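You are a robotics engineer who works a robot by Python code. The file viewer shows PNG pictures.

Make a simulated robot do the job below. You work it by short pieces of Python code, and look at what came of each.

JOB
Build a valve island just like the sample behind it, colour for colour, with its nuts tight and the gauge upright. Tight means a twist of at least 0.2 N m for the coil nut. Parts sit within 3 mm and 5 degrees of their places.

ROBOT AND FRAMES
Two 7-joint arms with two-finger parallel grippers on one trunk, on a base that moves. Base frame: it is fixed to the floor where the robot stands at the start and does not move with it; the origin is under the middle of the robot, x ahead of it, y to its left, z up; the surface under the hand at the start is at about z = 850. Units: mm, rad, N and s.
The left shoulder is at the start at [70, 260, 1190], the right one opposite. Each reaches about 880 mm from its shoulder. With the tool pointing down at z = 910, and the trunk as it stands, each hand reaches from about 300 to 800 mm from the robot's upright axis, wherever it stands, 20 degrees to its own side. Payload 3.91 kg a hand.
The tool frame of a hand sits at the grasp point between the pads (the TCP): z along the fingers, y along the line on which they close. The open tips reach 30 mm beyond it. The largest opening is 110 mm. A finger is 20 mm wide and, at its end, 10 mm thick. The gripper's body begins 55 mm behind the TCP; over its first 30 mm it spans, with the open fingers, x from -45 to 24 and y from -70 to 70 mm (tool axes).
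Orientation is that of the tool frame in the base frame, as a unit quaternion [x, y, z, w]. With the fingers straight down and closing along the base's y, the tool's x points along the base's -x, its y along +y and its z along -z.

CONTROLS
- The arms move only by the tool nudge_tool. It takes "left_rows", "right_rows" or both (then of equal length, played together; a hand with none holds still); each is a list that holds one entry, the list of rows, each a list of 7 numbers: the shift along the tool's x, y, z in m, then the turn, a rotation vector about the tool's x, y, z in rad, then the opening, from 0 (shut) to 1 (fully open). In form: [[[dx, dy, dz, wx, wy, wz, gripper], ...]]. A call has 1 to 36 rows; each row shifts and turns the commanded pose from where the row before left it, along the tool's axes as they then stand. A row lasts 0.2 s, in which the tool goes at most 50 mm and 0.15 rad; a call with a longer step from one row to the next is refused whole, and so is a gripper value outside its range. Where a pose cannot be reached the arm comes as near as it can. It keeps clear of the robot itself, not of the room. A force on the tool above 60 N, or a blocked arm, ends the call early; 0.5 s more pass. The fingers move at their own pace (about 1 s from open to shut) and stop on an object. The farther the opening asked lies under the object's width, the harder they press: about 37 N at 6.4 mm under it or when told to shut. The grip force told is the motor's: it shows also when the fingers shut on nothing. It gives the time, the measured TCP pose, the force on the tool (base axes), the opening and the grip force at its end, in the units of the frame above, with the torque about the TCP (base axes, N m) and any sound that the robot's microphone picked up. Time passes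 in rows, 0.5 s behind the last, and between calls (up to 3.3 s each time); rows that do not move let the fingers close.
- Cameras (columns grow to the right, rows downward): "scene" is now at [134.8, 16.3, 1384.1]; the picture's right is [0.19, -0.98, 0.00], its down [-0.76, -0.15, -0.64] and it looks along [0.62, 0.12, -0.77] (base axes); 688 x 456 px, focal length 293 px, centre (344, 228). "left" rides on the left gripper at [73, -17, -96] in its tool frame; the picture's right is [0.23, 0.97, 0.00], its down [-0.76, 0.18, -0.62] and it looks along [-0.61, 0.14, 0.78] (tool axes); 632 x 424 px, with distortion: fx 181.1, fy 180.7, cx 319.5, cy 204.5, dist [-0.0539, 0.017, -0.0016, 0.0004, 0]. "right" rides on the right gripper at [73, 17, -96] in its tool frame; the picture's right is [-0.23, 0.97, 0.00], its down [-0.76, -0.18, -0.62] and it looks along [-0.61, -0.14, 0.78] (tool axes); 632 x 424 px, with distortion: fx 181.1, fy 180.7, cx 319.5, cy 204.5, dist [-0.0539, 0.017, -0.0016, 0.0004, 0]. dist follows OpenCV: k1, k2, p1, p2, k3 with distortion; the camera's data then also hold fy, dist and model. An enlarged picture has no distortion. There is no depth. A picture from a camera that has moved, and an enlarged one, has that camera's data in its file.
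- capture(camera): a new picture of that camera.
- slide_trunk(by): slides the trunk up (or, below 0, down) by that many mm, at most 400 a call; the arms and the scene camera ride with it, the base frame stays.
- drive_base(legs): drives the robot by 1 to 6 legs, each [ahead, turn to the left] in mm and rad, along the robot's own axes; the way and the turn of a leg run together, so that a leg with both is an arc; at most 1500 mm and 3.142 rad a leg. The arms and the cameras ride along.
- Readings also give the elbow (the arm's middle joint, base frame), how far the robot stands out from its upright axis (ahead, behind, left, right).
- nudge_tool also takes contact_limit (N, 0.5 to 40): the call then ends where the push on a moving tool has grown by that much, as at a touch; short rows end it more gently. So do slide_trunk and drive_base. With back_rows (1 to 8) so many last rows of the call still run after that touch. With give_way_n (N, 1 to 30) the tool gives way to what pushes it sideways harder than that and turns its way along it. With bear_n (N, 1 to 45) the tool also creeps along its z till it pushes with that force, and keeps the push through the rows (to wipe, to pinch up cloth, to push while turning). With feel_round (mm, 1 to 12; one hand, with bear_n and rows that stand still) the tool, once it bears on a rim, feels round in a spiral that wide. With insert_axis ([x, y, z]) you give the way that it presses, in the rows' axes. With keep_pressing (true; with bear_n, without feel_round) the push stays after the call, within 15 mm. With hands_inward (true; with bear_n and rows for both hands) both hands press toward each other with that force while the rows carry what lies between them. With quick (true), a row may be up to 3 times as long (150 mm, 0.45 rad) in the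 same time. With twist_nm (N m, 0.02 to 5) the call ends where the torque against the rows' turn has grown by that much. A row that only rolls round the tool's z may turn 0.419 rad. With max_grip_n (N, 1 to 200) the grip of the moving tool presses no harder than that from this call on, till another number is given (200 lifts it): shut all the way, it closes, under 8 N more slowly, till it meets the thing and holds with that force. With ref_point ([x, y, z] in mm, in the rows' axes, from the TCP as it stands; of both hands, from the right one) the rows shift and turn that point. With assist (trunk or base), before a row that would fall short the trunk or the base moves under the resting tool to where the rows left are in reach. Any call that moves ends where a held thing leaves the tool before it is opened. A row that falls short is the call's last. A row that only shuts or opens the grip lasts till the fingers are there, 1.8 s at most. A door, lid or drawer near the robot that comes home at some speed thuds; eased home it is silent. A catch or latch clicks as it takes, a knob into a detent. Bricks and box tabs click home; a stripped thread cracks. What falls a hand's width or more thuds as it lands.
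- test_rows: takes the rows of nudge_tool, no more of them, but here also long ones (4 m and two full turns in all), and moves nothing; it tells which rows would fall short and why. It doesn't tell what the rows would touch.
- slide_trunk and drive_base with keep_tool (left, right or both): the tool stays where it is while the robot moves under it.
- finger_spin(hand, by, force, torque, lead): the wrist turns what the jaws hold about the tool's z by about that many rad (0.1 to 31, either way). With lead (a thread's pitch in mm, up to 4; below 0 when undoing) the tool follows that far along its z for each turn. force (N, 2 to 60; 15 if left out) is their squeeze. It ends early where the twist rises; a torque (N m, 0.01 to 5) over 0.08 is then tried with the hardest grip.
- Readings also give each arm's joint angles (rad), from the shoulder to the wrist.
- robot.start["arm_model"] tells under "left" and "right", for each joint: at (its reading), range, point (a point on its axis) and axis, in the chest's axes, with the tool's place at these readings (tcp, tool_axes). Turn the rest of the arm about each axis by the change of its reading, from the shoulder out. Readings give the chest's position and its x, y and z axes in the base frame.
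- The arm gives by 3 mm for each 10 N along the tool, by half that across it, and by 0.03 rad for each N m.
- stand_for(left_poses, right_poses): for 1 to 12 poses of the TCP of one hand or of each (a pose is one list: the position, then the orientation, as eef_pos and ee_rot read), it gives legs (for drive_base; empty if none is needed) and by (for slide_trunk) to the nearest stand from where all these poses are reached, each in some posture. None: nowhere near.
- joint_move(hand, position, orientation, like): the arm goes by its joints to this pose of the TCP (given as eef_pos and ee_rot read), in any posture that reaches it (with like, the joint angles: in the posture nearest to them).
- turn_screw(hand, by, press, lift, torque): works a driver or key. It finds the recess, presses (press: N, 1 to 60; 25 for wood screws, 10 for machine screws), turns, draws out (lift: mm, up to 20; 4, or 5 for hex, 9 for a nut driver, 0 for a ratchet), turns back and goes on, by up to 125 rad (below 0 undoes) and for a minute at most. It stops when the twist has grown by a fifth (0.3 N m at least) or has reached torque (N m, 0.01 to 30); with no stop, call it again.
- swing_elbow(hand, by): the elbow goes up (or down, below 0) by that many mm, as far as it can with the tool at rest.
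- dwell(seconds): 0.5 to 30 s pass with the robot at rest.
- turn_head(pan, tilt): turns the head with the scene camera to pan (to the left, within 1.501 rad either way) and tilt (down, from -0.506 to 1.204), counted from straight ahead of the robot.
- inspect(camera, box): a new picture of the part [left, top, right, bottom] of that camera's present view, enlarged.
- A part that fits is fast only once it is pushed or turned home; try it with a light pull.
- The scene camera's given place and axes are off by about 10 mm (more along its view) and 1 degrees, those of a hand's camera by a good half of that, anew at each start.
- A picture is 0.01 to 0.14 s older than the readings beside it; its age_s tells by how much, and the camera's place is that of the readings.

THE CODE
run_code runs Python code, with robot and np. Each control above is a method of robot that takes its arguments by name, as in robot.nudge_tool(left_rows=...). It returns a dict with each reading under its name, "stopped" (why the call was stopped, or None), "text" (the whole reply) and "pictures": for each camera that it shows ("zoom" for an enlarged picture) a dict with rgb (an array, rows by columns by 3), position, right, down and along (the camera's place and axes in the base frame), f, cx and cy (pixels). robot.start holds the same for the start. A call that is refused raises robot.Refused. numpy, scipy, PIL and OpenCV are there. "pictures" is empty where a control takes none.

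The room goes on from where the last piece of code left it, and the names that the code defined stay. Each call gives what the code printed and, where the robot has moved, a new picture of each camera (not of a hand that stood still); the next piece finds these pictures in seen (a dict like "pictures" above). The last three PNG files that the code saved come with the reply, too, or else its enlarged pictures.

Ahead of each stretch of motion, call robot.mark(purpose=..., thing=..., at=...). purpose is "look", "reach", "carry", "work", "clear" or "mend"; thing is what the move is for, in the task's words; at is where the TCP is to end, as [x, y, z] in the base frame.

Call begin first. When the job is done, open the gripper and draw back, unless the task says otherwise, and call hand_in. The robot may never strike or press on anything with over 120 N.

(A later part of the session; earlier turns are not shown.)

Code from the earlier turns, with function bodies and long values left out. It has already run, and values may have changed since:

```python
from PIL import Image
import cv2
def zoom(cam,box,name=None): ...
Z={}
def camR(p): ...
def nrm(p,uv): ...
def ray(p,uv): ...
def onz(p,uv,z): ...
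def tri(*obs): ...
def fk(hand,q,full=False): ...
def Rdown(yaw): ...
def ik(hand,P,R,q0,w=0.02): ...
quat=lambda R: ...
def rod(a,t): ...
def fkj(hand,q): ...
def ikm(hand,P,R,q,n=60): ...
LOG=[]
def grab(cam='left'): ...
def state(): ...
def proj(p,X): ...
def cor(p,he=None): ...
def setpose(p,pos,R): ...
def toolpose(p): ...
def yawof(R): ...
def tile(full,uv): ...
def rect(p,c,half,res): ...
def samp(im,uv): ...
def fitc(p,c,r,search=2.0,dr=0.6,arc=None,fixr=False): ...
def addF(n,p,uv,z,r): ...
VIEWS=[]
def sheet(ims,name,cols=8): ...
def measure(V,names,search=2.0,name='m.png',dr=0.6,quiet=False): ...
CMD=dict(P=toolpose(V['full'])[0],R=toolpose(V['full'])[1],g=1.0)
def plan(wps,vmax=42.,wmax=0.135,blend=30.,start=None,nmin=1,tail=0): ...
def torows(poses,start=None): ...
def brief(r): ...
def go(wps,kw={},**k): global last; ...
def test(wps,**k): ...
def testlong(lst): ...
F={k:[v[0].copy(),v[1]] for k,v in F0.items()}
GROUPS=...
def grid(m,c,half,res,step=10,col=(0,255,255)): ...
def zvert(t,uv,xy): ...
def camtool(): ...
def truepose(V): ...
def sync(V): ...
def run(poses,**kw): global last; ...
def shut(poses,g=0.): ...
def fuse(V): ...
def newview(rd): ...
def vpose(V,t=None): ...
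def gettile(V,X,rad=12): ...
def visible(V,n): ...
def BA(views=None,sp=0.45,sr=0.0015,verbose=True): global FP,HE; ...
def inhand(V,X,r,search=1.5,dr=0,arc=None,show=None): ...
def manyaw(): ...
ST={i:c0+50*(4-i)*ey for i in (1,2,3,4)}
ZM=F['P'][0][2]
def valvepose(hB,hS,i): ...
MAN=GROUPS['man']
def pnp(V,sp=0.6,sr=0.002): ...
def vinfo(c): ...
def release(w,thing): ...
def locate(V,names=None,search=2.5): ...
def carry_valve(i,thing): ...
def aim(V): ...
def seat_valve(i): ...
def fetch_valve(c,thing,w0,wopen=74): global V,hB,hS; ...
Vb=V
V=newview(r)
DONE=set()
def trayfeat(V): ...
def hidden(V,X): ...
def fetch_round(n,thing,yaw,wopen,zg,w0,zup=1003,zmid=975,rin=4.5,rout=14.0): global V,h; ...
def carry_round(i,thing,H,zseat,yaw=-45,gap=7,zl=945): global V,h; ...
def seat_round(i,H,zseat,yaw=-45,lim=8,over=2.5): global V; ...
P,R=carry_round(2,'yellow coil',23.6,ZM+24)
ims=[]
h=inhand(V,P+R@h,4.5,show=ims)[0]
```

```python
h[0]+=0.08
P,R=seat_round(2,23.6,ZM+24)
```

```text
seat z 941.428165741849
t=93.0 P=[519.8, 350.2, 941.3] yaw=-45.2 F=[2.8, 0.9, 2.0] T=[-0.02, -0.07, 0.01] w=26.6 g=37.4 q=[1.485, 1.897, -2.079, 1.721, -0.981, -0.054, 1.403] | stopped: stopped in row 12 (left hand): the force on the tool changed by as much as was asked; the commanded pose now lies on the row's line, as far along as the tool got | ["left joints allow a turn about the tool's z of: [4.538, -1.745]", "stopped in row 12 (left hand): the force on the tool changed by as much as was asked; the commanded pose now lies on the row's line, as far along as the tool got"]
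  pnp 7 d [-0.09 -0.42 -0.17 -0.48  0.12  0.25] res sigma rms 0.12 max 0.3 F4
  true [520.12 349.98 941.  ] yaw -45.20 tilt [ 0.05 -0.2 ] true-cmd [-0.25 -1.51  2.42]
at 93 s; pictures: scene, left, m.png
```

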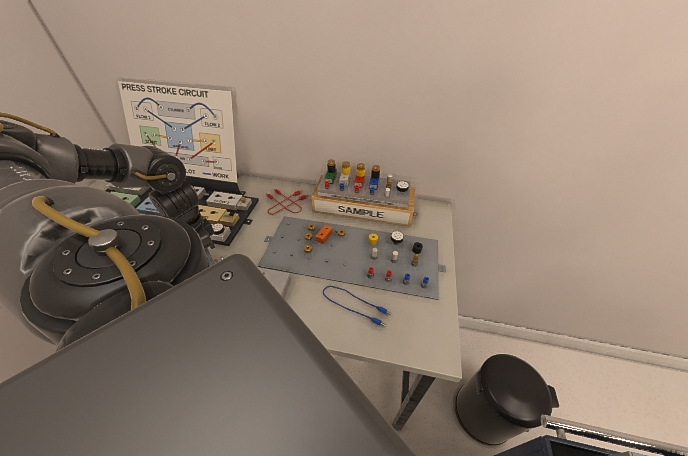

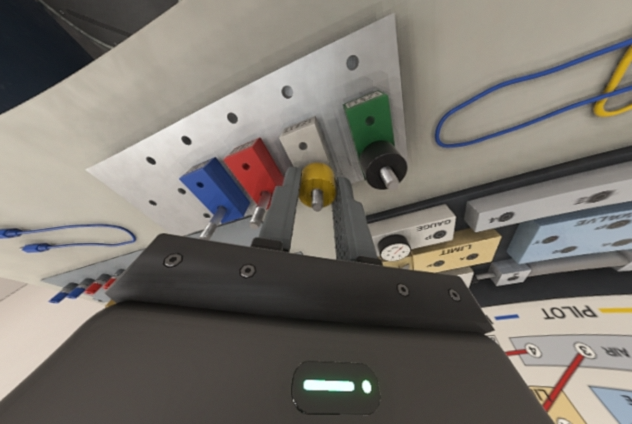

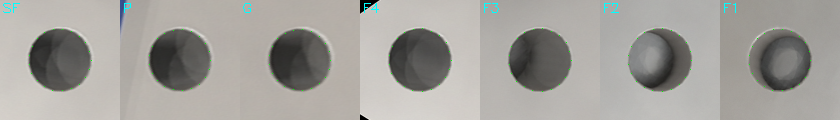

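```python
v0b=vpose(VIEWS[0],Z['v0b'])
print('gauge',tri((v0b,(335,367)),(vpose(Vb,Z['gau']),(272,276))))
print('s1',tri((v0b,(406,265)),(vpose(Vb,Z['sil']),(207,284))))
Image.fromarray(Z['sil2']['rgb']).save('a.png')
for n,uv in (('s2',(305,248)),('plug',(195,232))):print(n,onz(v0b,uv,892))
```

```text
gauge (array([ 650.03, -182.51,  890.77]), [np.float64(0.022212041840395144), np.float64(0.022212041840521793)])
s1 (array([ 589.41, -109.1 ,  894.75]), [np.float64(0.013667149091705634), np.float64(0.013667149091941472)])
s2 [ 578.56 -168.87  892.  ]
plug [ 568.04 -231.06  892.  ]
at 93 s; pictures: a.png
```

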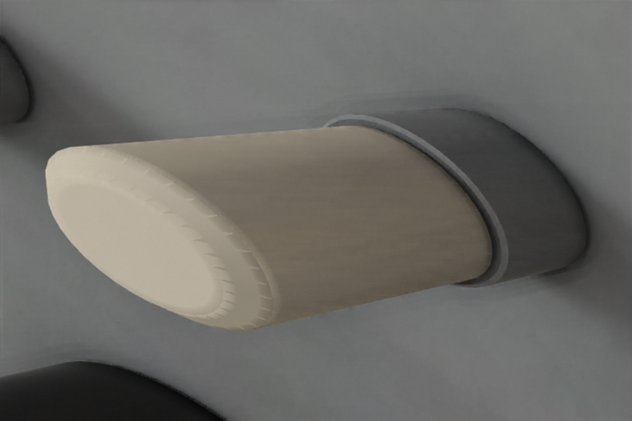

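```python
CMD['P']=CMD['P']+[0,-0.5,0.7]
release(42,'yellow coil')
fetch_round('y2','yellow coil',-45,44,890.5,42,zup=1000,zmid=975)
assert 24<last['left_gripper_width']<30 and np.hypot(*h[:2])<4
Vy2=V;Z['gau2']=zoom('left',[150,140,270,230],'b.png')
P,R=carry_round(3,'yellow coil',23.6,ZM+24)
ims=[];h=inhand(V,P+R@h,4.5,show=ims)[0];inhand(V,P+R@h+[0,0,.4],14,show=ims);sheet(ims,'a.png');print(ST[3])
```

```text
t=93.8 P=[518.4, 350.7, 941.5] yaw=-45.2 F=[-0.6, 0.4, -0.5] T=[0.04, -0.02, 0.03] w=41.8 g=0.1 q=[1.485, 1.901, -2.08, 1.728, -0.979, -0.058, 1.405] | stopped: None | ["left joints allow a turn about the tool's z of: [4.538, -1.745]"]
t=98.5 P=[655.5, -109.4, 892.6] yaw=-44.7 F=[-1.4, -0.3, 1.4] T=[0.01, -0.03, 0.0] w=26.9 g=36.8 q=[1.314, 0.661, -1.84, 0.841, -1.117, 0.126, 1.85] | stopped: None | ["left joints allow a turn about the tool's z of: [5.236, -1.396]"]
  pnp 3 d [-0.34 -0.2  -0.51 -0.72  0.92  0.08] res sigma rms 0.09 max 0.1 n4o
  true [ 655.36 -109.61  892.26] yaw -44.64 tilt [-0.35 -0.03] true-cmd [1.24 1.49 1.76]
  held: world [ 655.09 -109.49  877.7 ] r 4.47 rms 0.05 sh 0.93 tool [ 0.22 -0.04 14.57]
  held: world [ 655.02 -109.45  878.1 ] r 13.90 rms 0.04 sh 0.74 tool [ 0.29 -0.06 14.17]
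t=101.9 P=[511.3, 301.1, 986.5] yaw=-44.7 F=[0.1, 0.3, -0.7] T=[0.03, -0.01, 0.01] w=26.9 g=37.4 q=[1.536, 1.902, -1.92, 1.901, -1.206, -0.106, 1.588] | stopped: None | ["left joints allow a turn about the tool's z of: [4.538, -1.396]"]
  pnp 8 d [-0.05  0.22  0.01  0.03 -0.4   1.43] res sigma rms 0.27 max 0.5 F3
  true [511.51 301.38 986.95] yaw -44.61 tilt [-0.27 -0.01] true-cmd [-0.69  1.01  0.8 ]
  held: world [511.32 301.46 972.39] r 4.56 rms 0.03 sh 1.00 tool [ 0.15 -0.03 14.57]
  held: world [511.19 301.52 972.79] r 13.94 rms 0.04 sh 0.71 tool [ 0.28 -0.08 14.17]
[512.01 300.51 940.98]
at 102 s; pictures: scene, left, b.png, m.png, a.png
```

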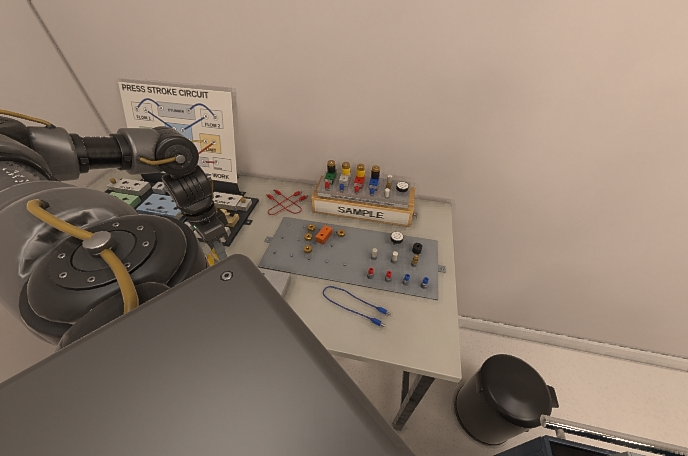

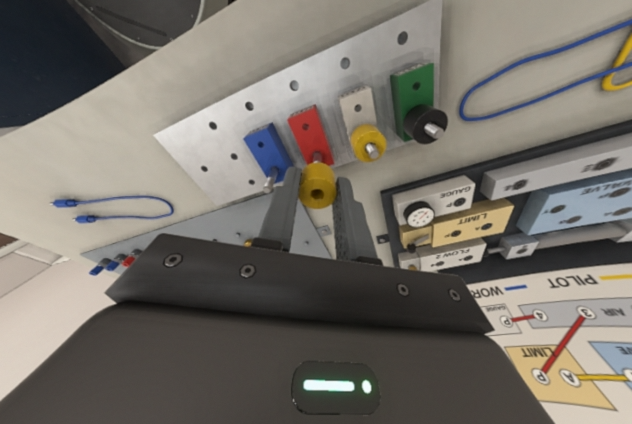

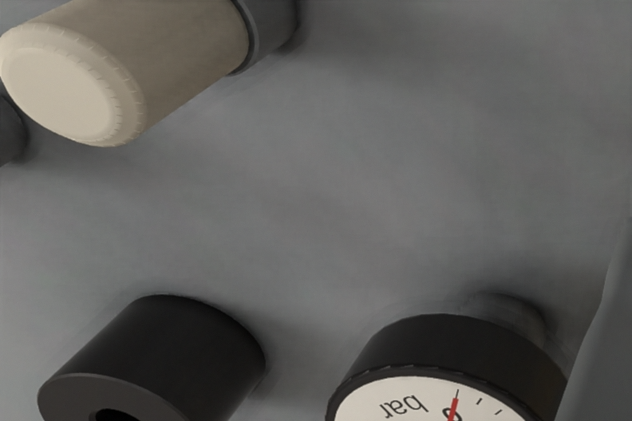

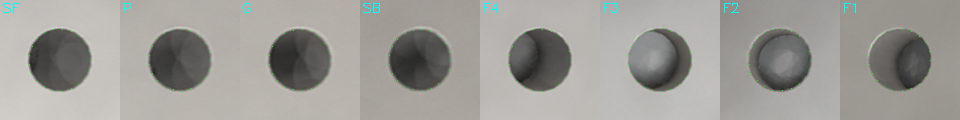

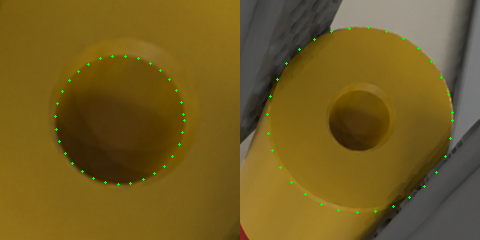

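```python
h[0]+=0.08
P,R=seat_round(3,23.6,ZM+24)
```

```text
seat z 939.643635912692
t=104.8 P=[511.5, 299.5, 939.4] yaw=-45.3 F=[2.0, 0.9, 2.4] T=[0.05, 0.0, -0.02] w=26.9 g=37.2 q=[1.506, 1.834, -2.103, 1.841, -0.986, -0.138, 1.562] | stopped: None | ["left joints allow a turn about the tool's z of: [4.538, -1.396]"]
  pnp 7 d [-0.14  0.12  0.17  1.29  0.35 -0.78] res sigma rms 0.17 max 0.3 F3
  true [511.48 299.84 939.29] yaw -45.27 tilt [0.23 0.03] true-cmd [-1.4   0.49  2.95]
at 105 s; pictures: scene, left, m.png
```

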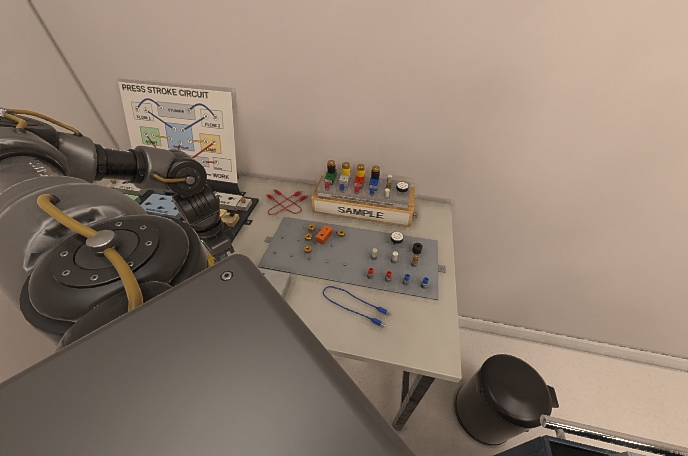

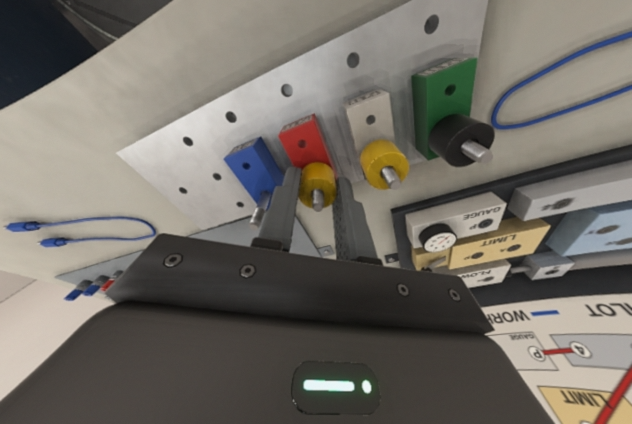

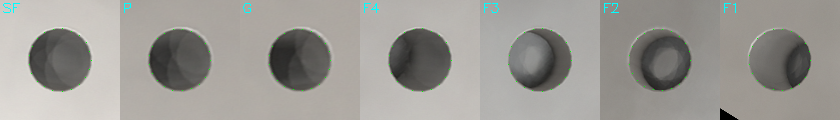

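```python
CMD['P']=CMD['P']+[0,0.5,0.8]
P=CMD['P'];g=F['k2'][0].copy();g[2]=890.5
test([([P[0],P[1],1000],None,42),([g[0],g[1],975],-58,42),(g,-58,42)],blend=22)
release(42,'yellow coil')
fetch_round('k2','black coil',-58,43,890.5,42,zup=1000,zmid=975)
Vk2=V
```

```text
19 every row is in reach
t=105.7 P=[511.9, 299.8, 939.0] yaw=-45.3 F=[-0.9, -0.2, -0.2] T=[-0.01, 0.03, 0.01] w=41.8 g=0.0 q=[1.506, 1.833, -2.103, 1.838, -0.986, -0.134, 1.562] | stopped: None | ["left joints allow a turn about the tool's z of: [4.538, -1.396]"]
t=111.0 P=[621.5, -245.0, 892.7] yaw=-57.9 F=[-0.1, 0.8, 1.3] T=[-0.01, -0.01, 0.0] w=26.5 g=36.8 q=[1.316, 0.182, -2.257, 0.312, -1.026, 0.576, 1.768] | stopped: None | ["left joints allow a turn about the tool's z of: [5.061, -1.222]"]
  true [ 621.12 -244.57  892.95] yaw -57.85 tilt [-0.12 -0.17] true-cmd [ 0.06 -0.22  2.45]
  held: world [ 620.76 -244.37  877.68] r 4.52 rms 0.02 sh 0.97 tool [ 0.38 -0.15 15.27]
  held: world [ 620.66 -244.26  878.08] r 13.85 rms 0.03 sh 0.76 tool [ 0.53 -0.17 14.87]
at 111 s; pictures: scene, left, a.png
```

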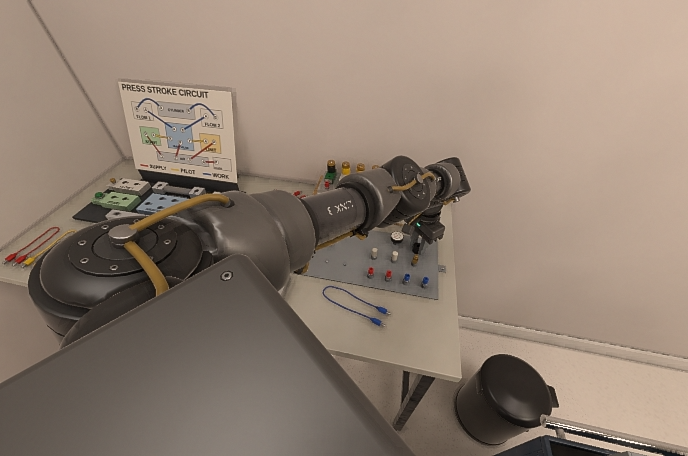

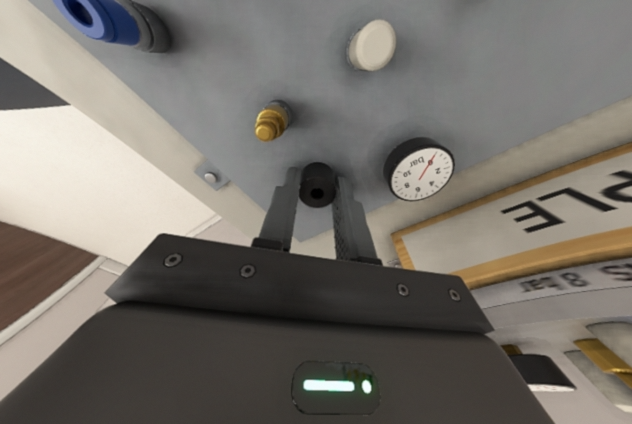

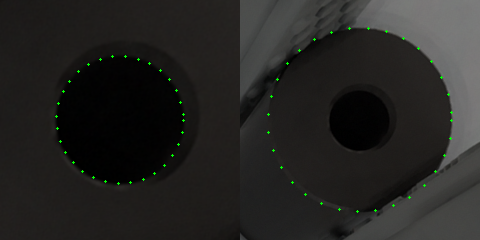

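```python
Z['plug']=zoom('left',[225,85,325,155],'b.png')
Z['gau3']=zoom('left',[365,130,475,205],'c.png')
Z['sil3']=zoom('left',[325,10,425,80])
Z['fit3']=zoom('left',[45,0,185,70])
ct,_=camtool();h=ct+(h-ct)*13.95/13.86;print(h)
P,R=carry_round(4,'black coil',23.6,ZM+24,yaw=-50,zl=965)
ims=[];h=inhand(V,P+R@h,4.5,show=ims)[0];inhand(V,P+R@h+[0,0,.4],14,show=ims);print(ST[4])
```

```text
[-0.11 -0.04 15.97]
t=114.9 P=[501.1, 250.1, 988.2] yaw=-49.6 F=[-0.1, 0.7, -0.2] T=[0.01, -0.03, 0.02] w=26.5 g=37.0 q=[1.536, 1.824, -1.909, 2.019, -1.229, -0.145, 1.691] | stopped: None | ["left joints allow a turn about the tool's z of: [4.712, -1.222]"]
  pnp 6 d [ 0.04 -0.05 -0.45  1.27  0.2  -0.73] res sigma rms 0.28 max 0.5 F4
  true [501.94 250.5  988.24] yaw -49.76 tilt [-0.43 -0.15] true-cmd [-0.67 -1.    0.68]
  held: world [501.79 250.42 972.27] r 4.55 rms 0.03 sh 0.97 tool [-0.01 -0.06 15.98]
  held: world [501.66 250.49 972.67] r 13.90 rms 0.03 sh 0.78 tool [ 0.13 -0.11 15.58]
[502.65 251.39 940.98]
at 115 s; pictures: scene, left, b.png, c.png, m.png
```

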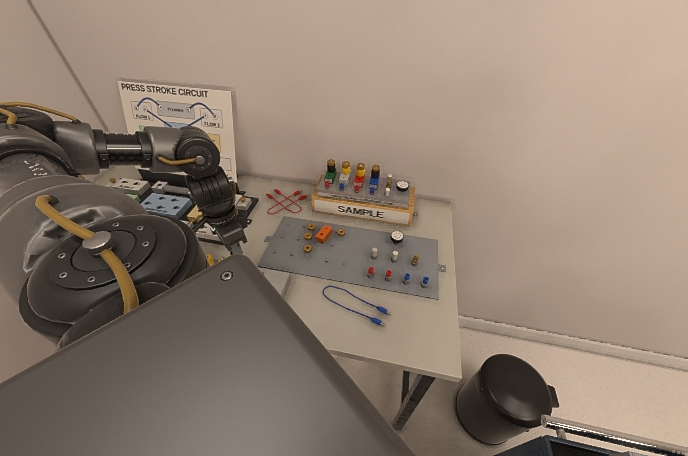

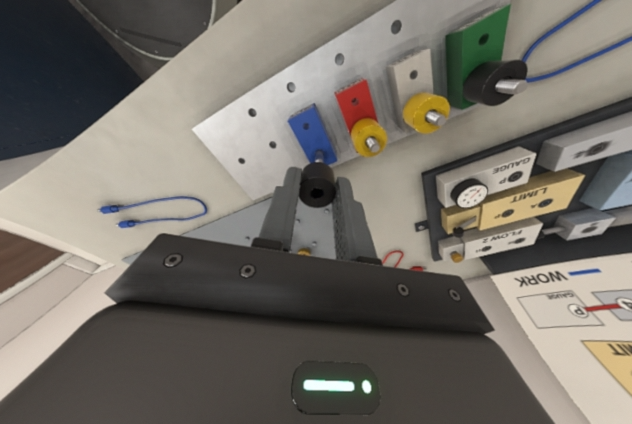

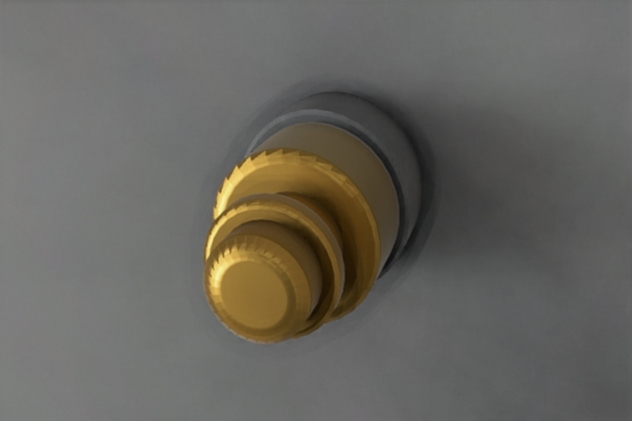

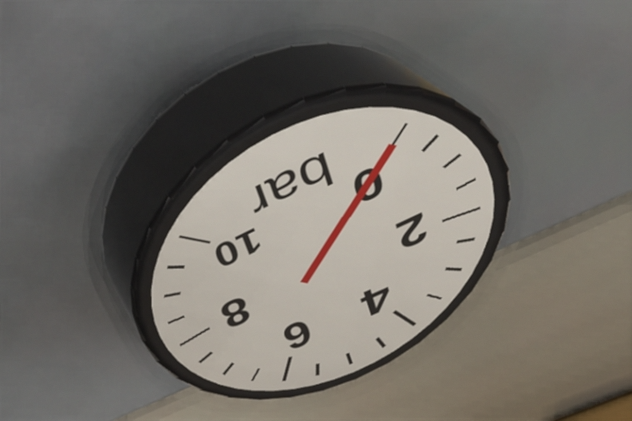

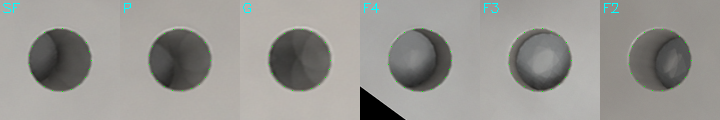

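```python
P,R=seat_round(4,23.6,ZM+24,yaw=-50)
Z['h2']=zoom('left',[265,130,385,215],'a.png')
Z['thr']=zoom('left',[365,130,445,185],'b.png')
```

```text
seat z 941.0528365195898
t=117.7 P=[502.0, 251.3, 940.8] yaw=-49.8 F=[1.2, -0.1, 3.5] T=[0.0, 0.01, 0.03] w=26.4 g=37.5 q=[1.471, 1.758, -2.066, 1.943, -1.0, -0.188, 1.648] | stopped: None | ["left joints allow a turn about the tool's z of: [4.538, -1.396]"]
  pnp 6 d [ 0.03 -0.16 -0.13  0.73  0.22  0.75] res sigma rms 0.22 max 0.3 SF
  true [502.37 252.02 940.88] yaw -49.73 tilt [ 0.28 -0.16] true-cmd [-0.98 -0.41  3.  ]
at 118 s; pictures: scene, left, m.png, a.png, b.png
```

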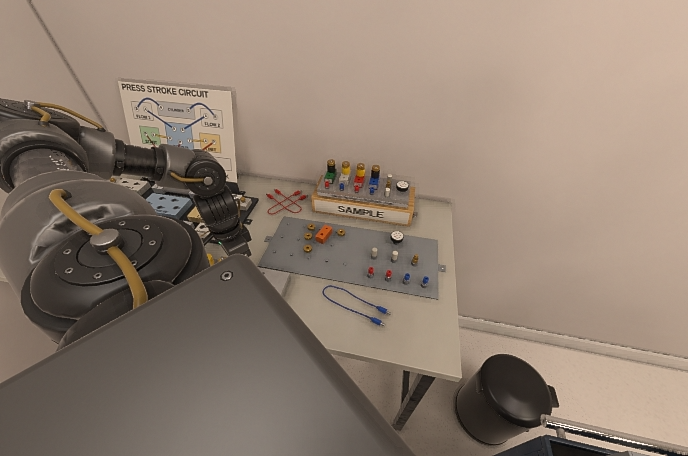

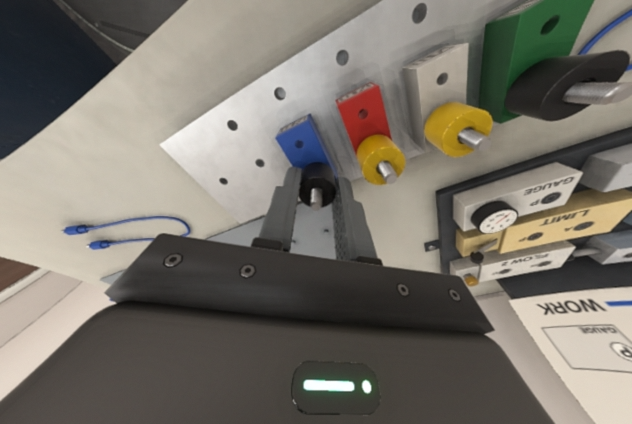

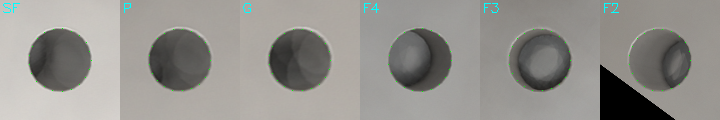

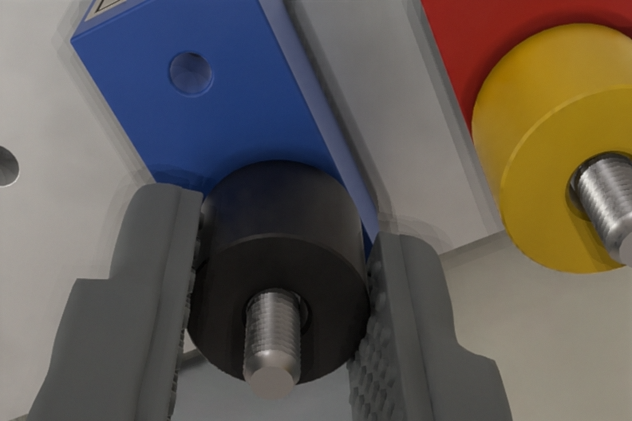

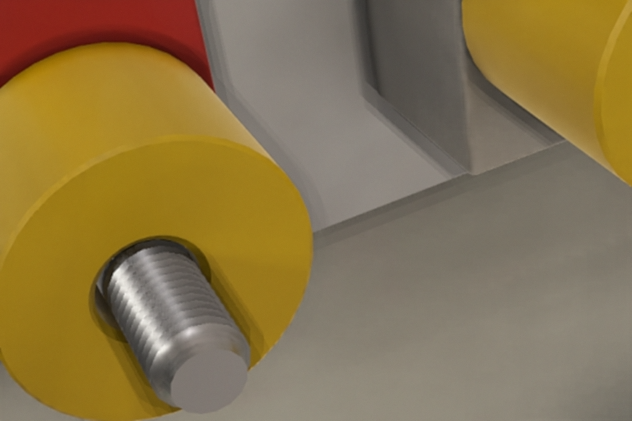

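```python
t0=vpose(VIEWS[0],Z['v0a'])
PEG=np.array([onz(t0,uv,857.2) for uv in [(52,105),(266,146),(367,164),(465,183),(146,260),(240,275),(331,291),(419,305),(136,361),(221,373),(304,386),(385,398),(160,130)]])
print(PEG[:,:2].T)
m,yw=vinfo('o');a=np.array([np.cos(np.radians(yw)),np.sin(np.radians(yw))]);b=np.array([-a[1],a[0]])
OR=np.array([m[:2]+a*s+b*t for s in np.linspace(-27.1,30.6,20) for t in(-14,14)]+[m[:2]+a*s+b*t for t in np.linspace(-14,14,10) for s in(-27.1,30.6)])
def clear(c,yaw,w,pts,thick=11):
    R=Rdown(yaw)[:2,:2];q=(pts[:,:2]-c[:2])@R
    dx=np.maximum(np.abs(q[:,0])-10,0);dy=np.maximum(np.maximum(np.abs(q[:,1])-(w/2+thick),12-np.abs(q[:,1])),0)
    return np.hypot(dx,dy).min()
for n in('n1','n2','n3','n4'):
    c=F[n+'o'][0];oth=np.array([F[k+'o'][0] for k in('n1','n2','n3','n4') if k!=n])
    print(n,c,[(y,round(clear(c,y,38,PEG)-3.4,1),round(clear(c,y,38,OR),1),round(clear(c,y,38,oth)-13,1)) for y in range(-10,-130,-15)].__repr__().replace('np.float64',''))
```

```text
[[561.68 583.03 593.01 603.71 635.8  645.94 656.87 666.89 695.06 704.96 715.75 726.07 574.1 ]
 [-23.78  84.57 138.24 192.08  17.86  72.05 126.07 179.73   6.89  60.79 114.8  168.86  29.87]]
n1 [612.66  90.57 866.92] [(-10, (14.8), (26.1), (27.1)), (-25, (10.9), (33.4), (22.0)), (-40, (5.4), (33.7), (14.6)), (-55, (-1.3), (29.6), (8.8)), (-70, (-3.4), (22.9), (7.3)), (-85, (-3.4), (15.9), (8.8)), (-100, (-2.3), (13.0), (7.4)), (-115, (4.6), (14.2), (8.7))]
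n2 [664.29  94.8  866.97] [(-10, (-0.7), (0.0), (21.1)), (-25, (-3.4), (0.0), (17.6)), (-40, (-3.4), (0.0), (13.0)), (-55, (-3.4), (3.4), (6.0)), (-70, (1.7), (9.2), (-0.6)), (-85, (7.7), (13.7), (-1.6)), (-100, (12.2), (17.2), (-0.5)), (-115, (11.8), (18.2), (-2.1))]
n3 [706.38  88.95 866.98] [(-10, (-3.4), (10.3), (21.1)), (-25, (-3.4), (11.5), (17.6)), (-40, (-3.4), (10.4), (13.0)), (-55, (2.4), (10.7), (6.0)), (-70, (7.7), (13.0), (-0.6)), (-85, (11.5), (17.4), (-1.6)), (-100, (15.2), (23.4), (-0.5)), (-115, (12.8), (30.6), (-2.1))]
n4 [683.58 -10.27 866.98] [(-10, (-3.4), (0.0), (58.7)), (-25, (-3.4), (0.0), (57.5)), (-40, (-3.4), (3.2), (57.7)), (-55, (-3.4), (9.6), (60.9)), (-70, (-1.2), (14.6), (66.6)), (-85, (2.7), (18.2), (73.9)), (-100, (6.2), (22.0), (77.4)), (-115, (10.3), (19.2), (70.4))]
at 118 s; pictures: none, as the robot has not moved
```

```python
def hover(g,thing,yaw,wopen,w0,zup,dz=19,zmid=None):
    global V
    robot.mark(purpose='reach',thing=thing,at=[float(x) for x in g])
    P=CMD['P'];gh=np.array(g)+[0,0,dz]
    poses=plan([([P[0],P[1],zup],None,w0),([g[0],g[1],zmid or gh[2]+55],yaw,wopen),(gh,yaw,wopen)],blend=22)
    r=run(poses);V=newview(r);return locate(V,trayfeat(V),search=3)
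def grip(g,yaw,wopen,kw={}):
    global V
    a=aim(V)
    r=run(shut(plan([(*a(g,yaw),wopen)],vmax=10,nmin=3,tail=1)),**kw);V=newview(r);return r
def nutat(n):return np.r_[(F[n][0][:2]+F[n+'o'][0][:2])/2,888.5]
release(42,'black coil')
P,R=hover(nutat('n1'),'coil nut',-35,38,42,1000)
```

```text
t=118.8 P=[502.2, 251.6, 940.5] yaw=-49.6 F=[0.6, 0.4, 0.4] T=[0.01, 0.03, 0.0] w=42.3 g=0.0 q=[1.471, 1.758, -2.065, 1.943, -1.002, -0.185, 1.649] | stopped: None | ["left joints allow a turn about the tool's z of: [4.538, -1.396]"]
t=121.3 P=[612.3, 90.6, 910.3] yaw=-34.4 F=[-0.3, 0.2, -0.5] T=[-0.03, -0.03, 0.01] w=38.2 g=0.1 q=[1.325, 1.227, -1.894, 1.491, -1.012, -0.033, 2.053] | stopped: None | ["left joints allow a turn about the tool's z of: [5.061, -0.873]"]
  pnp 3 d [ 0.75  0.24 -0.64  1.28  0.19  0.15] res sigma rms 0.38 max 0.8 oB
  true [613.52  91.26 909.02] yaw -34.48 tilt [-0.42 -0.02] true-cmd [0.84 0.69 1.52]
at 121 s; pictures: scene, left, m.png
```

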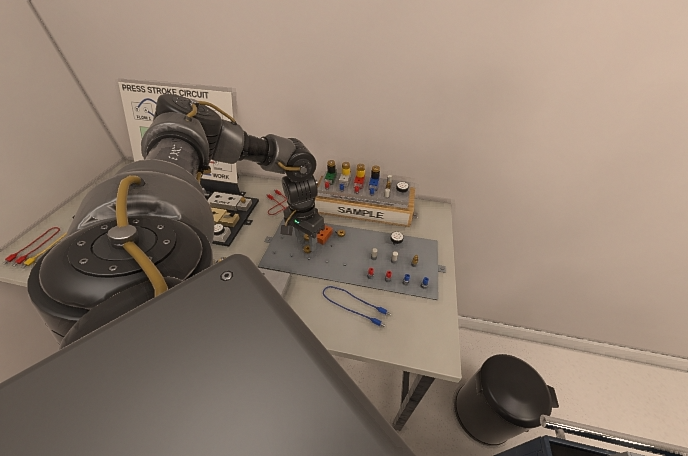

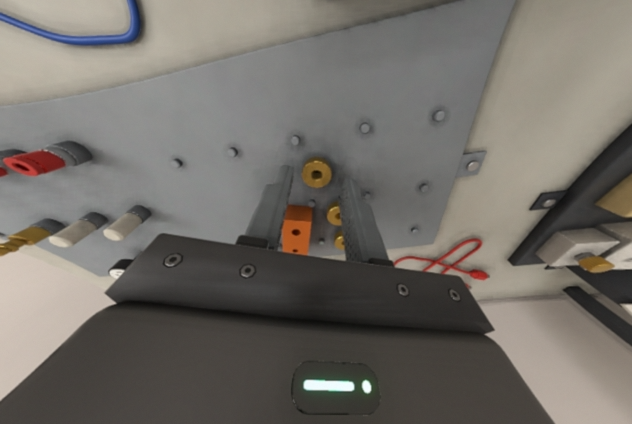

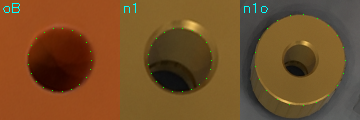

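```python
for k,p in enumerate(PEG):F['q%d'%k]=[p.copy(),2.7]
GROUPS['peg']=['q%d'%k for k in range(len(PEG))]
measure(V,[n for n in GROUPS['peg'] if visible(V,n) and not hidden(V,F[n][0])],search=1.5,dr=0.4,name='b.png')
t=gettile(V,F['n1o'][0],16);Image.fromarray(t['rgb']).save('c.png')
for z in (853,853.5,854,854.5,855):print(z,fitc(t,[*F['n1o'][0][:2],z],13,1,0.3,arc=(110,200)))
```

```text
q0 [561.31 -24.76 857.2 ] d [-0.37 -0.98] r 3.25 rms 0.07 sh 0.46 BAD
q1 [582.58  84.49 857.2 ] d [-0.45 -0.08] r 3.25 rms 0.06 sh 0.35 BAD
q2 [592.72 138.77 857.2 ] d [-0.29  0.53] r 3.28 rms 0.06 sh 0.42 BAD
q3 [604.35 194.05 857.2 ] d [0.65 1.96] r 2.82 rms 0.06 sh 0.50 BAD
q5 [647.55  70.84 857.2 ] d [ 1.62 -1.21] r 3.23 rms 0.05 sh 0.46 BAD
q7 [668.29 180.77 857.2 ] d [1.4  1.04] r 3.74 rms 0.06 sh 0.69 BAD
q11 [727.76 169.28 857.2 ] d [1.69 0.42] r 3.39 rms 0.06 sh 0.61 
q12 [572.29  29.84 857.2 ] d [-1.81 -0.03] r 3.29 rms 0.06 sh 0.47 BAD
853 (array([612.63,  90.45, 853.  ]), np.float64(11.569109385599688), np.float64(0.050825731788261205), np.float64(0.4))
853.5 (array([615.06,  89.38, 853.5 ]), np.float64(13.365300487630426), np.float64(0.02425918247184532), np.float64(0.6166666666666667))
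854 (array([614.5 ,  89.79, 854.  ]), np.float64(12.89681732337586), np.float64(0.020655414328456863), np.float64(1.0))
854.5 (array([614.25,  89.9 , 854.5 ]), np.float64(12.839200664358591), np.float64(0.020738730906147366), np.float64(1.0))
855 (array([614.01,  90.01, 855.  ]), np.float64(12.794678571015716), np.float64(0.020365512176386207), np.float64(1.0))
at 121 s; pictures: b.png, c.png
```

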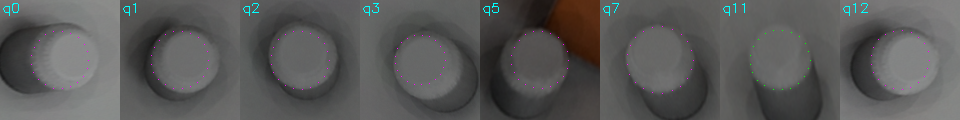

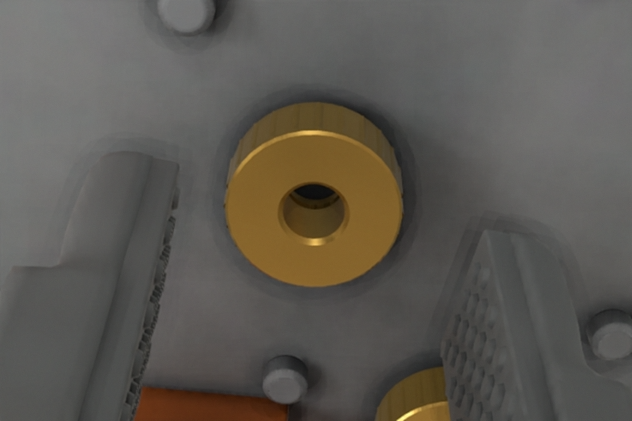

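```python
for n in GROUPS.pop('peg'):F.pop(n);V['obs'].pop(n,None)
def nutat(n):return np.r_[(F[n][0][:2]+F[n+'o'][0][:2])/2,889.3]
def gripnut(n,yaw,w=38):
    global h
    r=grip(nutat(n),yaw,w);DONE.add(n)
    P,R=locate(V,trayfeat(V) or ['P'])
    ims=[];h=inhand(V,F[n][0],4.42,show=ims,search=2.5)[0];inhand(V,P+R@h+[0,0,0.65],12.55,show=ims,search=1);sheet(ims,'a.png')
gripnut('n1',-35)
Z['h2']=zoom('left',[270,145,370,212],'b.png')
```

```text
t=123.5 P=[609.9, 90.6, 887.9] yaw=-35.0 F=[0.4, 0.2, 0.2] T=[0.01, 0.0, -0.01] w=22.9 g=37.5 q=[1.274, 1.206, -1.897, 1.468, -0.956, -0.047, 2.044] | stopped: None | ["left joints allow a turn about the tool's z of: [5.236, -1.047]"]
  true [610.47  90.5  888.34] yaw -35.08 tilt [ 0.15 -0.16] true-cmd [-1.37  0.62  0.56]
  held: world [611.01  90.05 866.67] r 4.37 rms 0.03 sh 0.79 tool [-0.62 -0.04 21.68]
  held: world [610.76  90.16 867.32] r 12.44 rms 0.04 sh 0.74 tool [-0.35 -0.09 21.03]
at 124 s; pictures: scene, left, a.png, b.png
```

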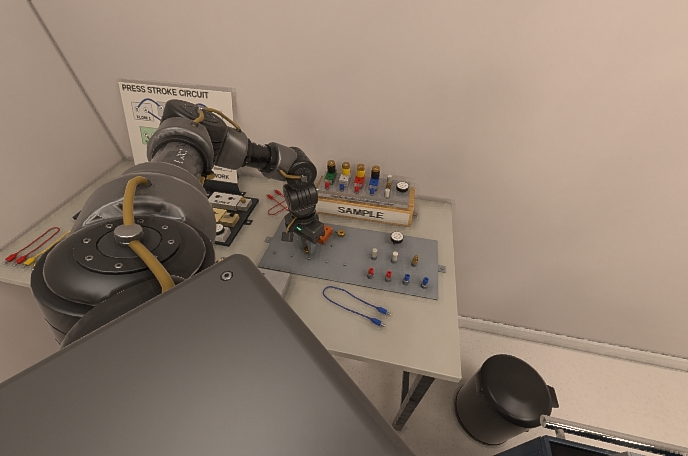

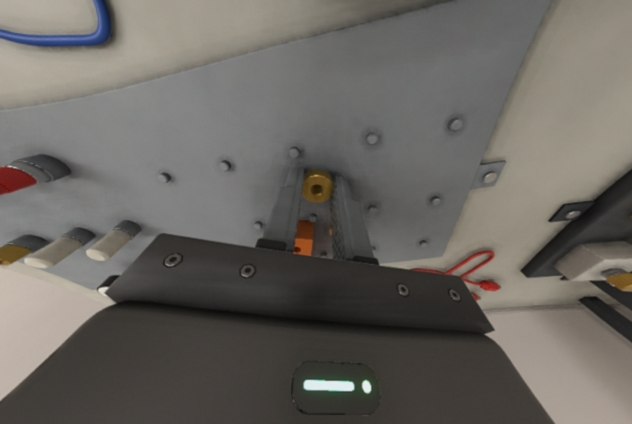

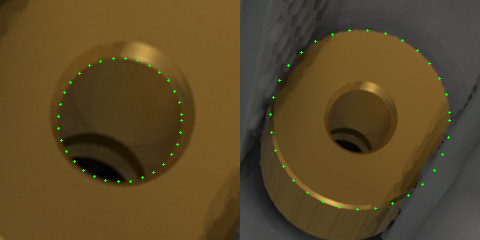

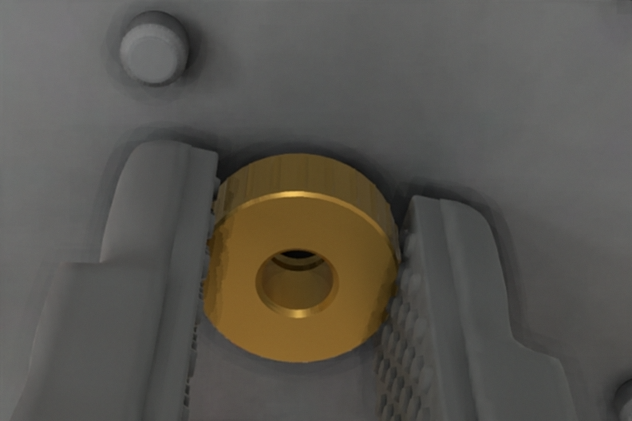

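```python
def radii(names):
    out=[]
    for v in VIEWS:
        if 'pose' not in v:continue
        for n in names:
            if n in v['obs']:
                xc=(F[n][0]-v['pose'][0])@v['pose'][1];d=F[n][0]-v['pose'][0]
                out.append((v['id'],n,round(v['obs'][n]['r']*xc[2],2),int(np.degrees(np.arccos(-d[2]/np.linalg.norm(d)))),round(v['obs'][n]['sh'],2)))
    return out
print(str(radii(['n1o','n2o','n3o','n4o'])).replace('np.float64',''))
print(str(radii(['n1','n2','n3','n4'])).replace('np.float64',''))
print([F[n][0] for n in('n1','n1o')])
P,R=locate(V,['fr1']) if visible(V,'fr1') else truepose(V)
t=gettile(V,P+R@h,16)
for z in (866.9,):
  print(fitc(t,[611,90.1,z],12.5,1,0.3,arc=(-80,60)),fitc(t,[611,90.1,z],12.5,1,0.3),fitc(t,[611,90.1,z],5.2,0.7,0.1))
```

```text
[(0, 'n2o', (12.46), 19, (0.99)), (0, 'n3o', (12.49), 24, (0.97)), (0, 'n4o', (12.47), 21, (0.96)), (1, 'n1o', (12.41), 18, (0.83)), (1, 'n2o', (12.44), 29, (0.82)), (1, 'n3o', (12.44), 38, (1.0)), (1, 'n4o', (12.48), 44, (0.9)), (2, 'n1o', (12.43), 28, (0.75)), (2, 'n2o', (12.48), 43, (0.94)), (2, 'n3o', (12.47), 52, (0.97)), (2, 'n4o', (12.52), 57, (0.89)), (6, 'n1o', (12.43), 33, (0.76)), (12, 'n1o', (12.49), 50, (0.93)), (12, 'n2o', (12.51), 55, (0.94)), (12, 'n4o', (12.48), 48, (0.93)), (15, 'n2o', (12.48), 44, (0.62)), (15, 'n3o', (12.49), 48, (0.99)), (15, 'n4o', (12.46), 29, (0.9)), (18, 'n1o', (12.5), 52, (0.92)), (18, 'n2o', (12.53), 59, (0.93)), (21, 'n4o', (12.5), 42, (1.0)), (27, 'n1o', (12.5), 29, (0.96))]
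[(0, 'n1', (4.35), 12, (0.94)), (0, 'n2', (4.41), 19, (0.9)), (0, 'n3', (4.37), 24, (1.0)), (0, 'n4', (4.4), 21, (0.93)), (1, 'n1', (4.34), 18, (0.99)), (1, 'n2', (4.37), 29, (0.85)), (1, 'n3', (4.39), 38, (0.83)), (1, 'n4', (4.3), 44, (0.82)), (2, 'n1', (4.36), 28, (0.94)), (2, 'n2', (4.37), 43, (0.93)), (2, 'n3', (4.34), 52, (0.86)), (2, 'n4', (4.26), 57, (0.76)), (6, 'n1', (4.39), 33, (0.79)), (6, 'n2', (4.35), 42, (0.89)), (12, 'n1', (4.34), 50, (0.99)), (12, 'n2', (4.29), 55, (0.88)), (12, 'n4', (4.31), 48, (0.83)), (15, 'n2', (4.38), 44, (0.9)), (15, 'n3', (4.36), 48, (1.0)), (15, 'n4', (4.36), 29, (0.96)), (18, 'n1', (4.34), 51, (0.9)), (18, 'n2', (4.27), 58, (0.79)), (21, 'n4', (4.39), 42, (0.89)), (27, 'n1', (4.38), 29, (0.89))]
[array([612.69,  90.57, 866.67]), array([612.66,  90.57, 866.92])]
(array([611.27,  89.9 , 866.9 ]), np.float64(12.231709623088259), np.float64(0.039343093876106676), np.float64(0.9166666666666666)) (array([611.02,  90.05, 866.9 ]), np.float64(12.48909554837312), np.float64(0.045009960743664354), np.float64(0.7361111111111112)) (array([611.31,  89.91, 866.9 ]), np.float64(5.096144350505161), np.float64(0.016412985897804006), np.float64(0.7916666666666666))
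at 124 s; pictures: none, as the robot has not moved
```

```python
CMD['P']=CMD['P']+[-0.4,0.2,0.4]
P,R=carry_round(4,'coil nut',12.8,ZM+48,yaw=-35,gap=6,zl=955)
ims=[];h=inhand(V,P+R@h,4.37,show=ims)[0];inhand(V,P+R@h+[0,0,.25],12.48,show=ims);sheet(ims,'a.png');print(ST[4])
Z['h2']=zoom('left',[270,135,370,202],'b.png')
```

```text
t=125.8 P=[500.5, 251.8, 981.8] yaw=-35.1 F=[-1.2, -0.3, -0.3] T=[-0.05, 0.0, -0.01] w=22.9 g=36.9 q=[1.497, 1.824, -1.904, 2.018, -1.192, -0.15, 1.939] | stopped: None | ["left joints allow a turn about the tool's z of: [4.887, -1.047]"]
  pnp 7 d [ 0.08  0.21 -0.3   0.16 -0.03  0.09] res sigma rms 0.15 max 0.3 P
  true [500.34 252.87 982.36] yaw -35.09 tilt [-0.17 -0.2 ] true-cmd [-1.82  1.09  0.9 ]
  held: world [500.77 251.89 960.68] r 4.59 rms 0.05 sh 0.44 tool [-0.92 -0.46 21.68]
  held: world [501.07 252.3  960.93] r 12.16 rms 0.06 sh 0.75 tool [-0.93  0.05 21.43]
[502.65 251.39 940.98]
at 126 s; pictures: scene, left, m.png, a.png, b.png
```

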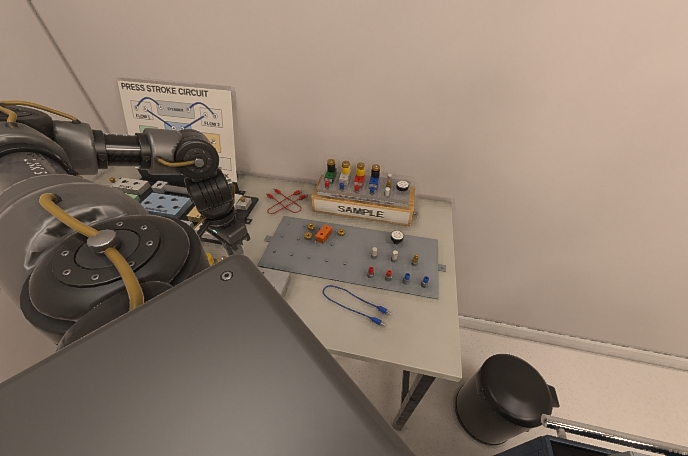

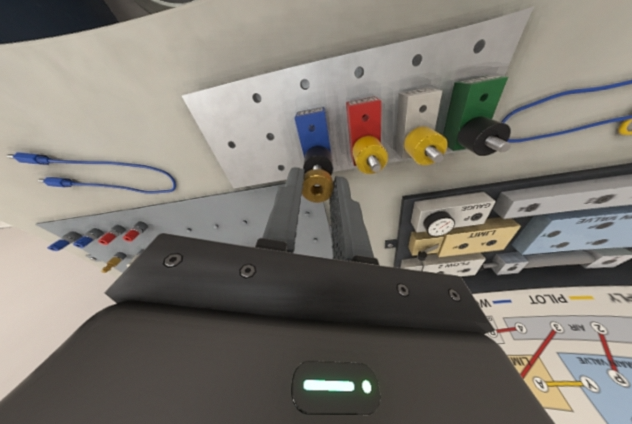

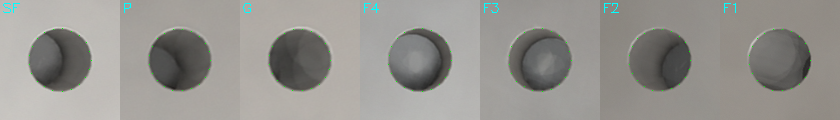

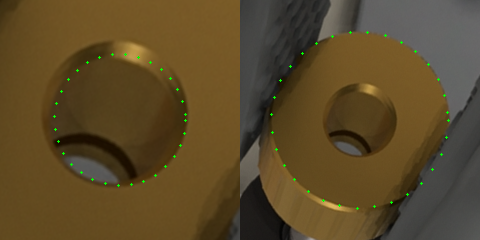

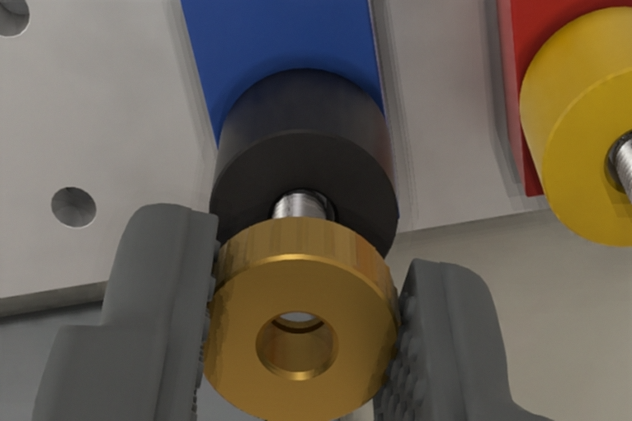

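```python
h=np.array([-0.62,-0.04,21.68])
def lower_nut(i,yaw,lim=5):
    global V
    R=Rdown(yaw);xy=(ST[i]-R@h)[:2];zs=ZM+48+12.8+h[2];a=aim(V);P,R=truepose(V)
    poses=plan([(*a([*xy,P[2]-2.5],yaw),None),(*a([*xy,zs],yaw),None)],vmax=2.2,blend=1.0)
    print('seat z',zs,'touch z',ST[i][2]+12.8+h[2],'xy',xy);r=run(poses,contact_limit=lim)
    V=newview(r);P,R=locate(V,[n for n in MAN if visible(V,n) and not hidden(V,F[n][0]) and n!='SB'])
    if r['stopped']:CMD['P'][2]=P[2]-0.5
    return P,R
P,R=lower_nut(4,-35)
Z['h2']=zoom('left',[270,135,370,202],'b.png')
```

```text
seat z 959.9576001660812 touch z 975.4644343237676 xy [502.16 251.78]
t=128.2 P=[502.3, 251.6, 969.8] yaw=-34.7 F=[-0.6, 2.4, -1.4] T=[0.05, 0.02, -0.04] w=22.9 g=36.6 q=[1.478, 1.799, -1.941, 1.993, -1.138, -0.159, 1.941] | stopped: stopped in row 9 (left hand): the force on the tool changed by as much as was asked; the commanded pose now lies on the row's line, as far along as the tool got | ["left joints allow a turn about the tool's z of: [4.887, -1.047]", "stopped in row 9 (left hand): the force on the tool changed by as much as was asked; the commanded pose now lies on the row's line, as far along as the tool got"]
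  pnp 7 d [-0.09 -0.09  0.13 -0.09  0.1   0.24] res sigma rms 0.15 max 0.3 F4
  true [502.62 251.5  969.93] yaw -34.57 tilt [-0.28 -0.21] true-cmd [-1.36  0.81 10.87]
at 128 s; pictures: scene, left, m.png, b.png
```

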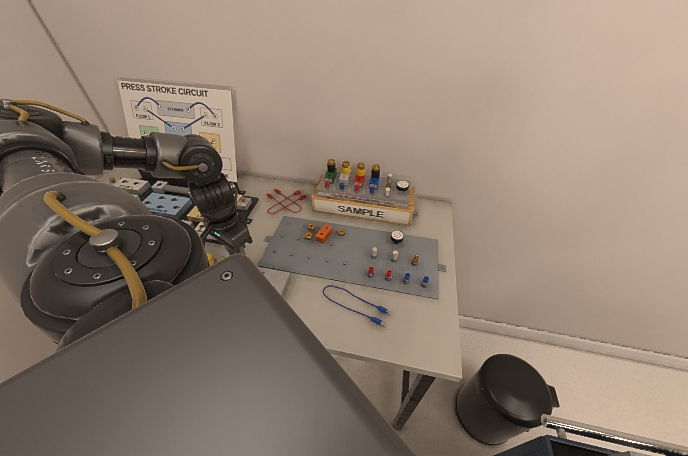

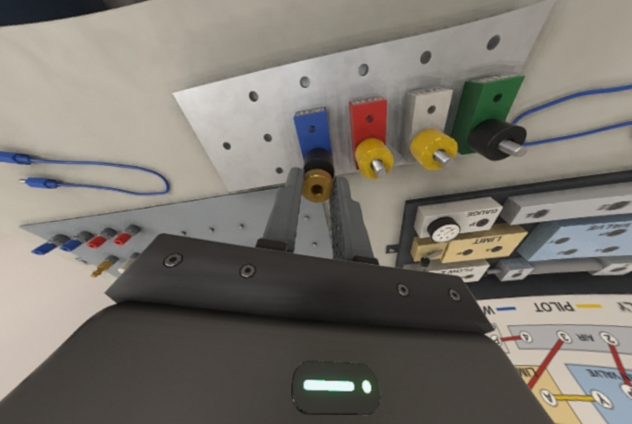

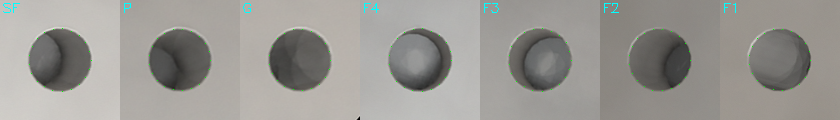

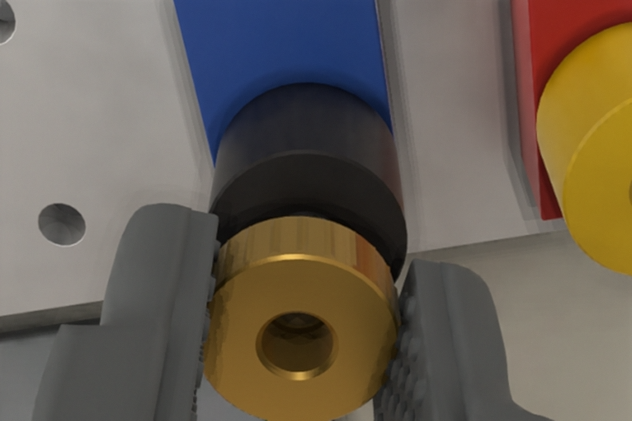

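```python
def spin(by,**k):
    global last,V
    r=robot.finger_spin(hand='left',by=by,**k);last=r;LOG.append(r);brief(r)
    V=newview(r);CMD.update(P=V['P'].copy(),R=V['R'].copy(),g=r['left_gripper_width']/110)
    P,R=locate(V,[n for n in MAN if visible(V,n) and not hidden(V,F[n][0]) and n!='SB'] or ['P'],search=2.5)
    return r,P,R
def nutz(V,i,z0,zr=4,name='b.png'):
    "height of the nut's top edge on stud i, by the best fit of its rim centred on the stud"
    t=gettile(V,[*ST[i][:2],z0],16);im=cv2.GaussianBlur(np.sqrt(t['rgb'].astype(np.float32)/255),(0,0),0.8)
    c,r_,rms,sh=fitc(t,[*ST[i][:2],z0],12.48,3,0)
    o=t['position'];d=c-o;s=((ST[i][:2]-o[:2])@d[:2])/(d[:2]@d[:2]);X=o+s*d
    c,r_,rms,sh=fitc(t,X,12.48,0.5,0);d=c-o;s=((ST[i][:2]-o[:2])@d[:2])/(d[:2]@d[:2]);X=o+s*d
    m=t['rgb'].copy()
    for a in np.arange(0,6.28,0.15):cv2.circle(m,tuple(np.round(proj(t,c+r_*np.array([np.cos(a),np.sin(a),0]))[0]).astype(int).tolist()),1,(0,255,0),-1)
    Image.fromarray(m).save(name);print('  nut top',X,'r %.2f sh %.2f'%(r_*s,sh));return X[2]
z0=nutz(V,4,948.5)
robot.mark(purpose='work',thing='coil nut',at=[502.6,251.4,960])
r,P,R=spin(9.4,force=15,torque=0.3,lead=1.25)
z1=nutz(V,4,z0-2)
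```

```text
nut top [502.55 251.16 949.16] r 12.32 sh 0.57
t=155.9 P=[502.3, 250.5, 966.8] yaw=146.4 F=[0.0, -0.5, 0.2] T=[0.0, -0.01, 0.02] w=36.2 g=0.1 q=[0.494, 1.787, -1.234, 2.011, -0.833, -0.106, -1.115] | stopped: None | ['fingers rolled: 9.407', 'strokes: 4']
  pnp 4 d [ 0.3  -0.1   0.34 -0.47 -0.11 -0.24] res sigma rms 0.17 max 0.4 G
  true [502.26 251.06 967.9 ] yaw 146.39 tilt [-0.3   0.34] true-cmd [-0.04  0.56  1.1 ]
  nut top [502.59 251.25 941.44] r 12.38 sh 0.74
at 156 s; pictures: scene, left, m.png, b.png
```

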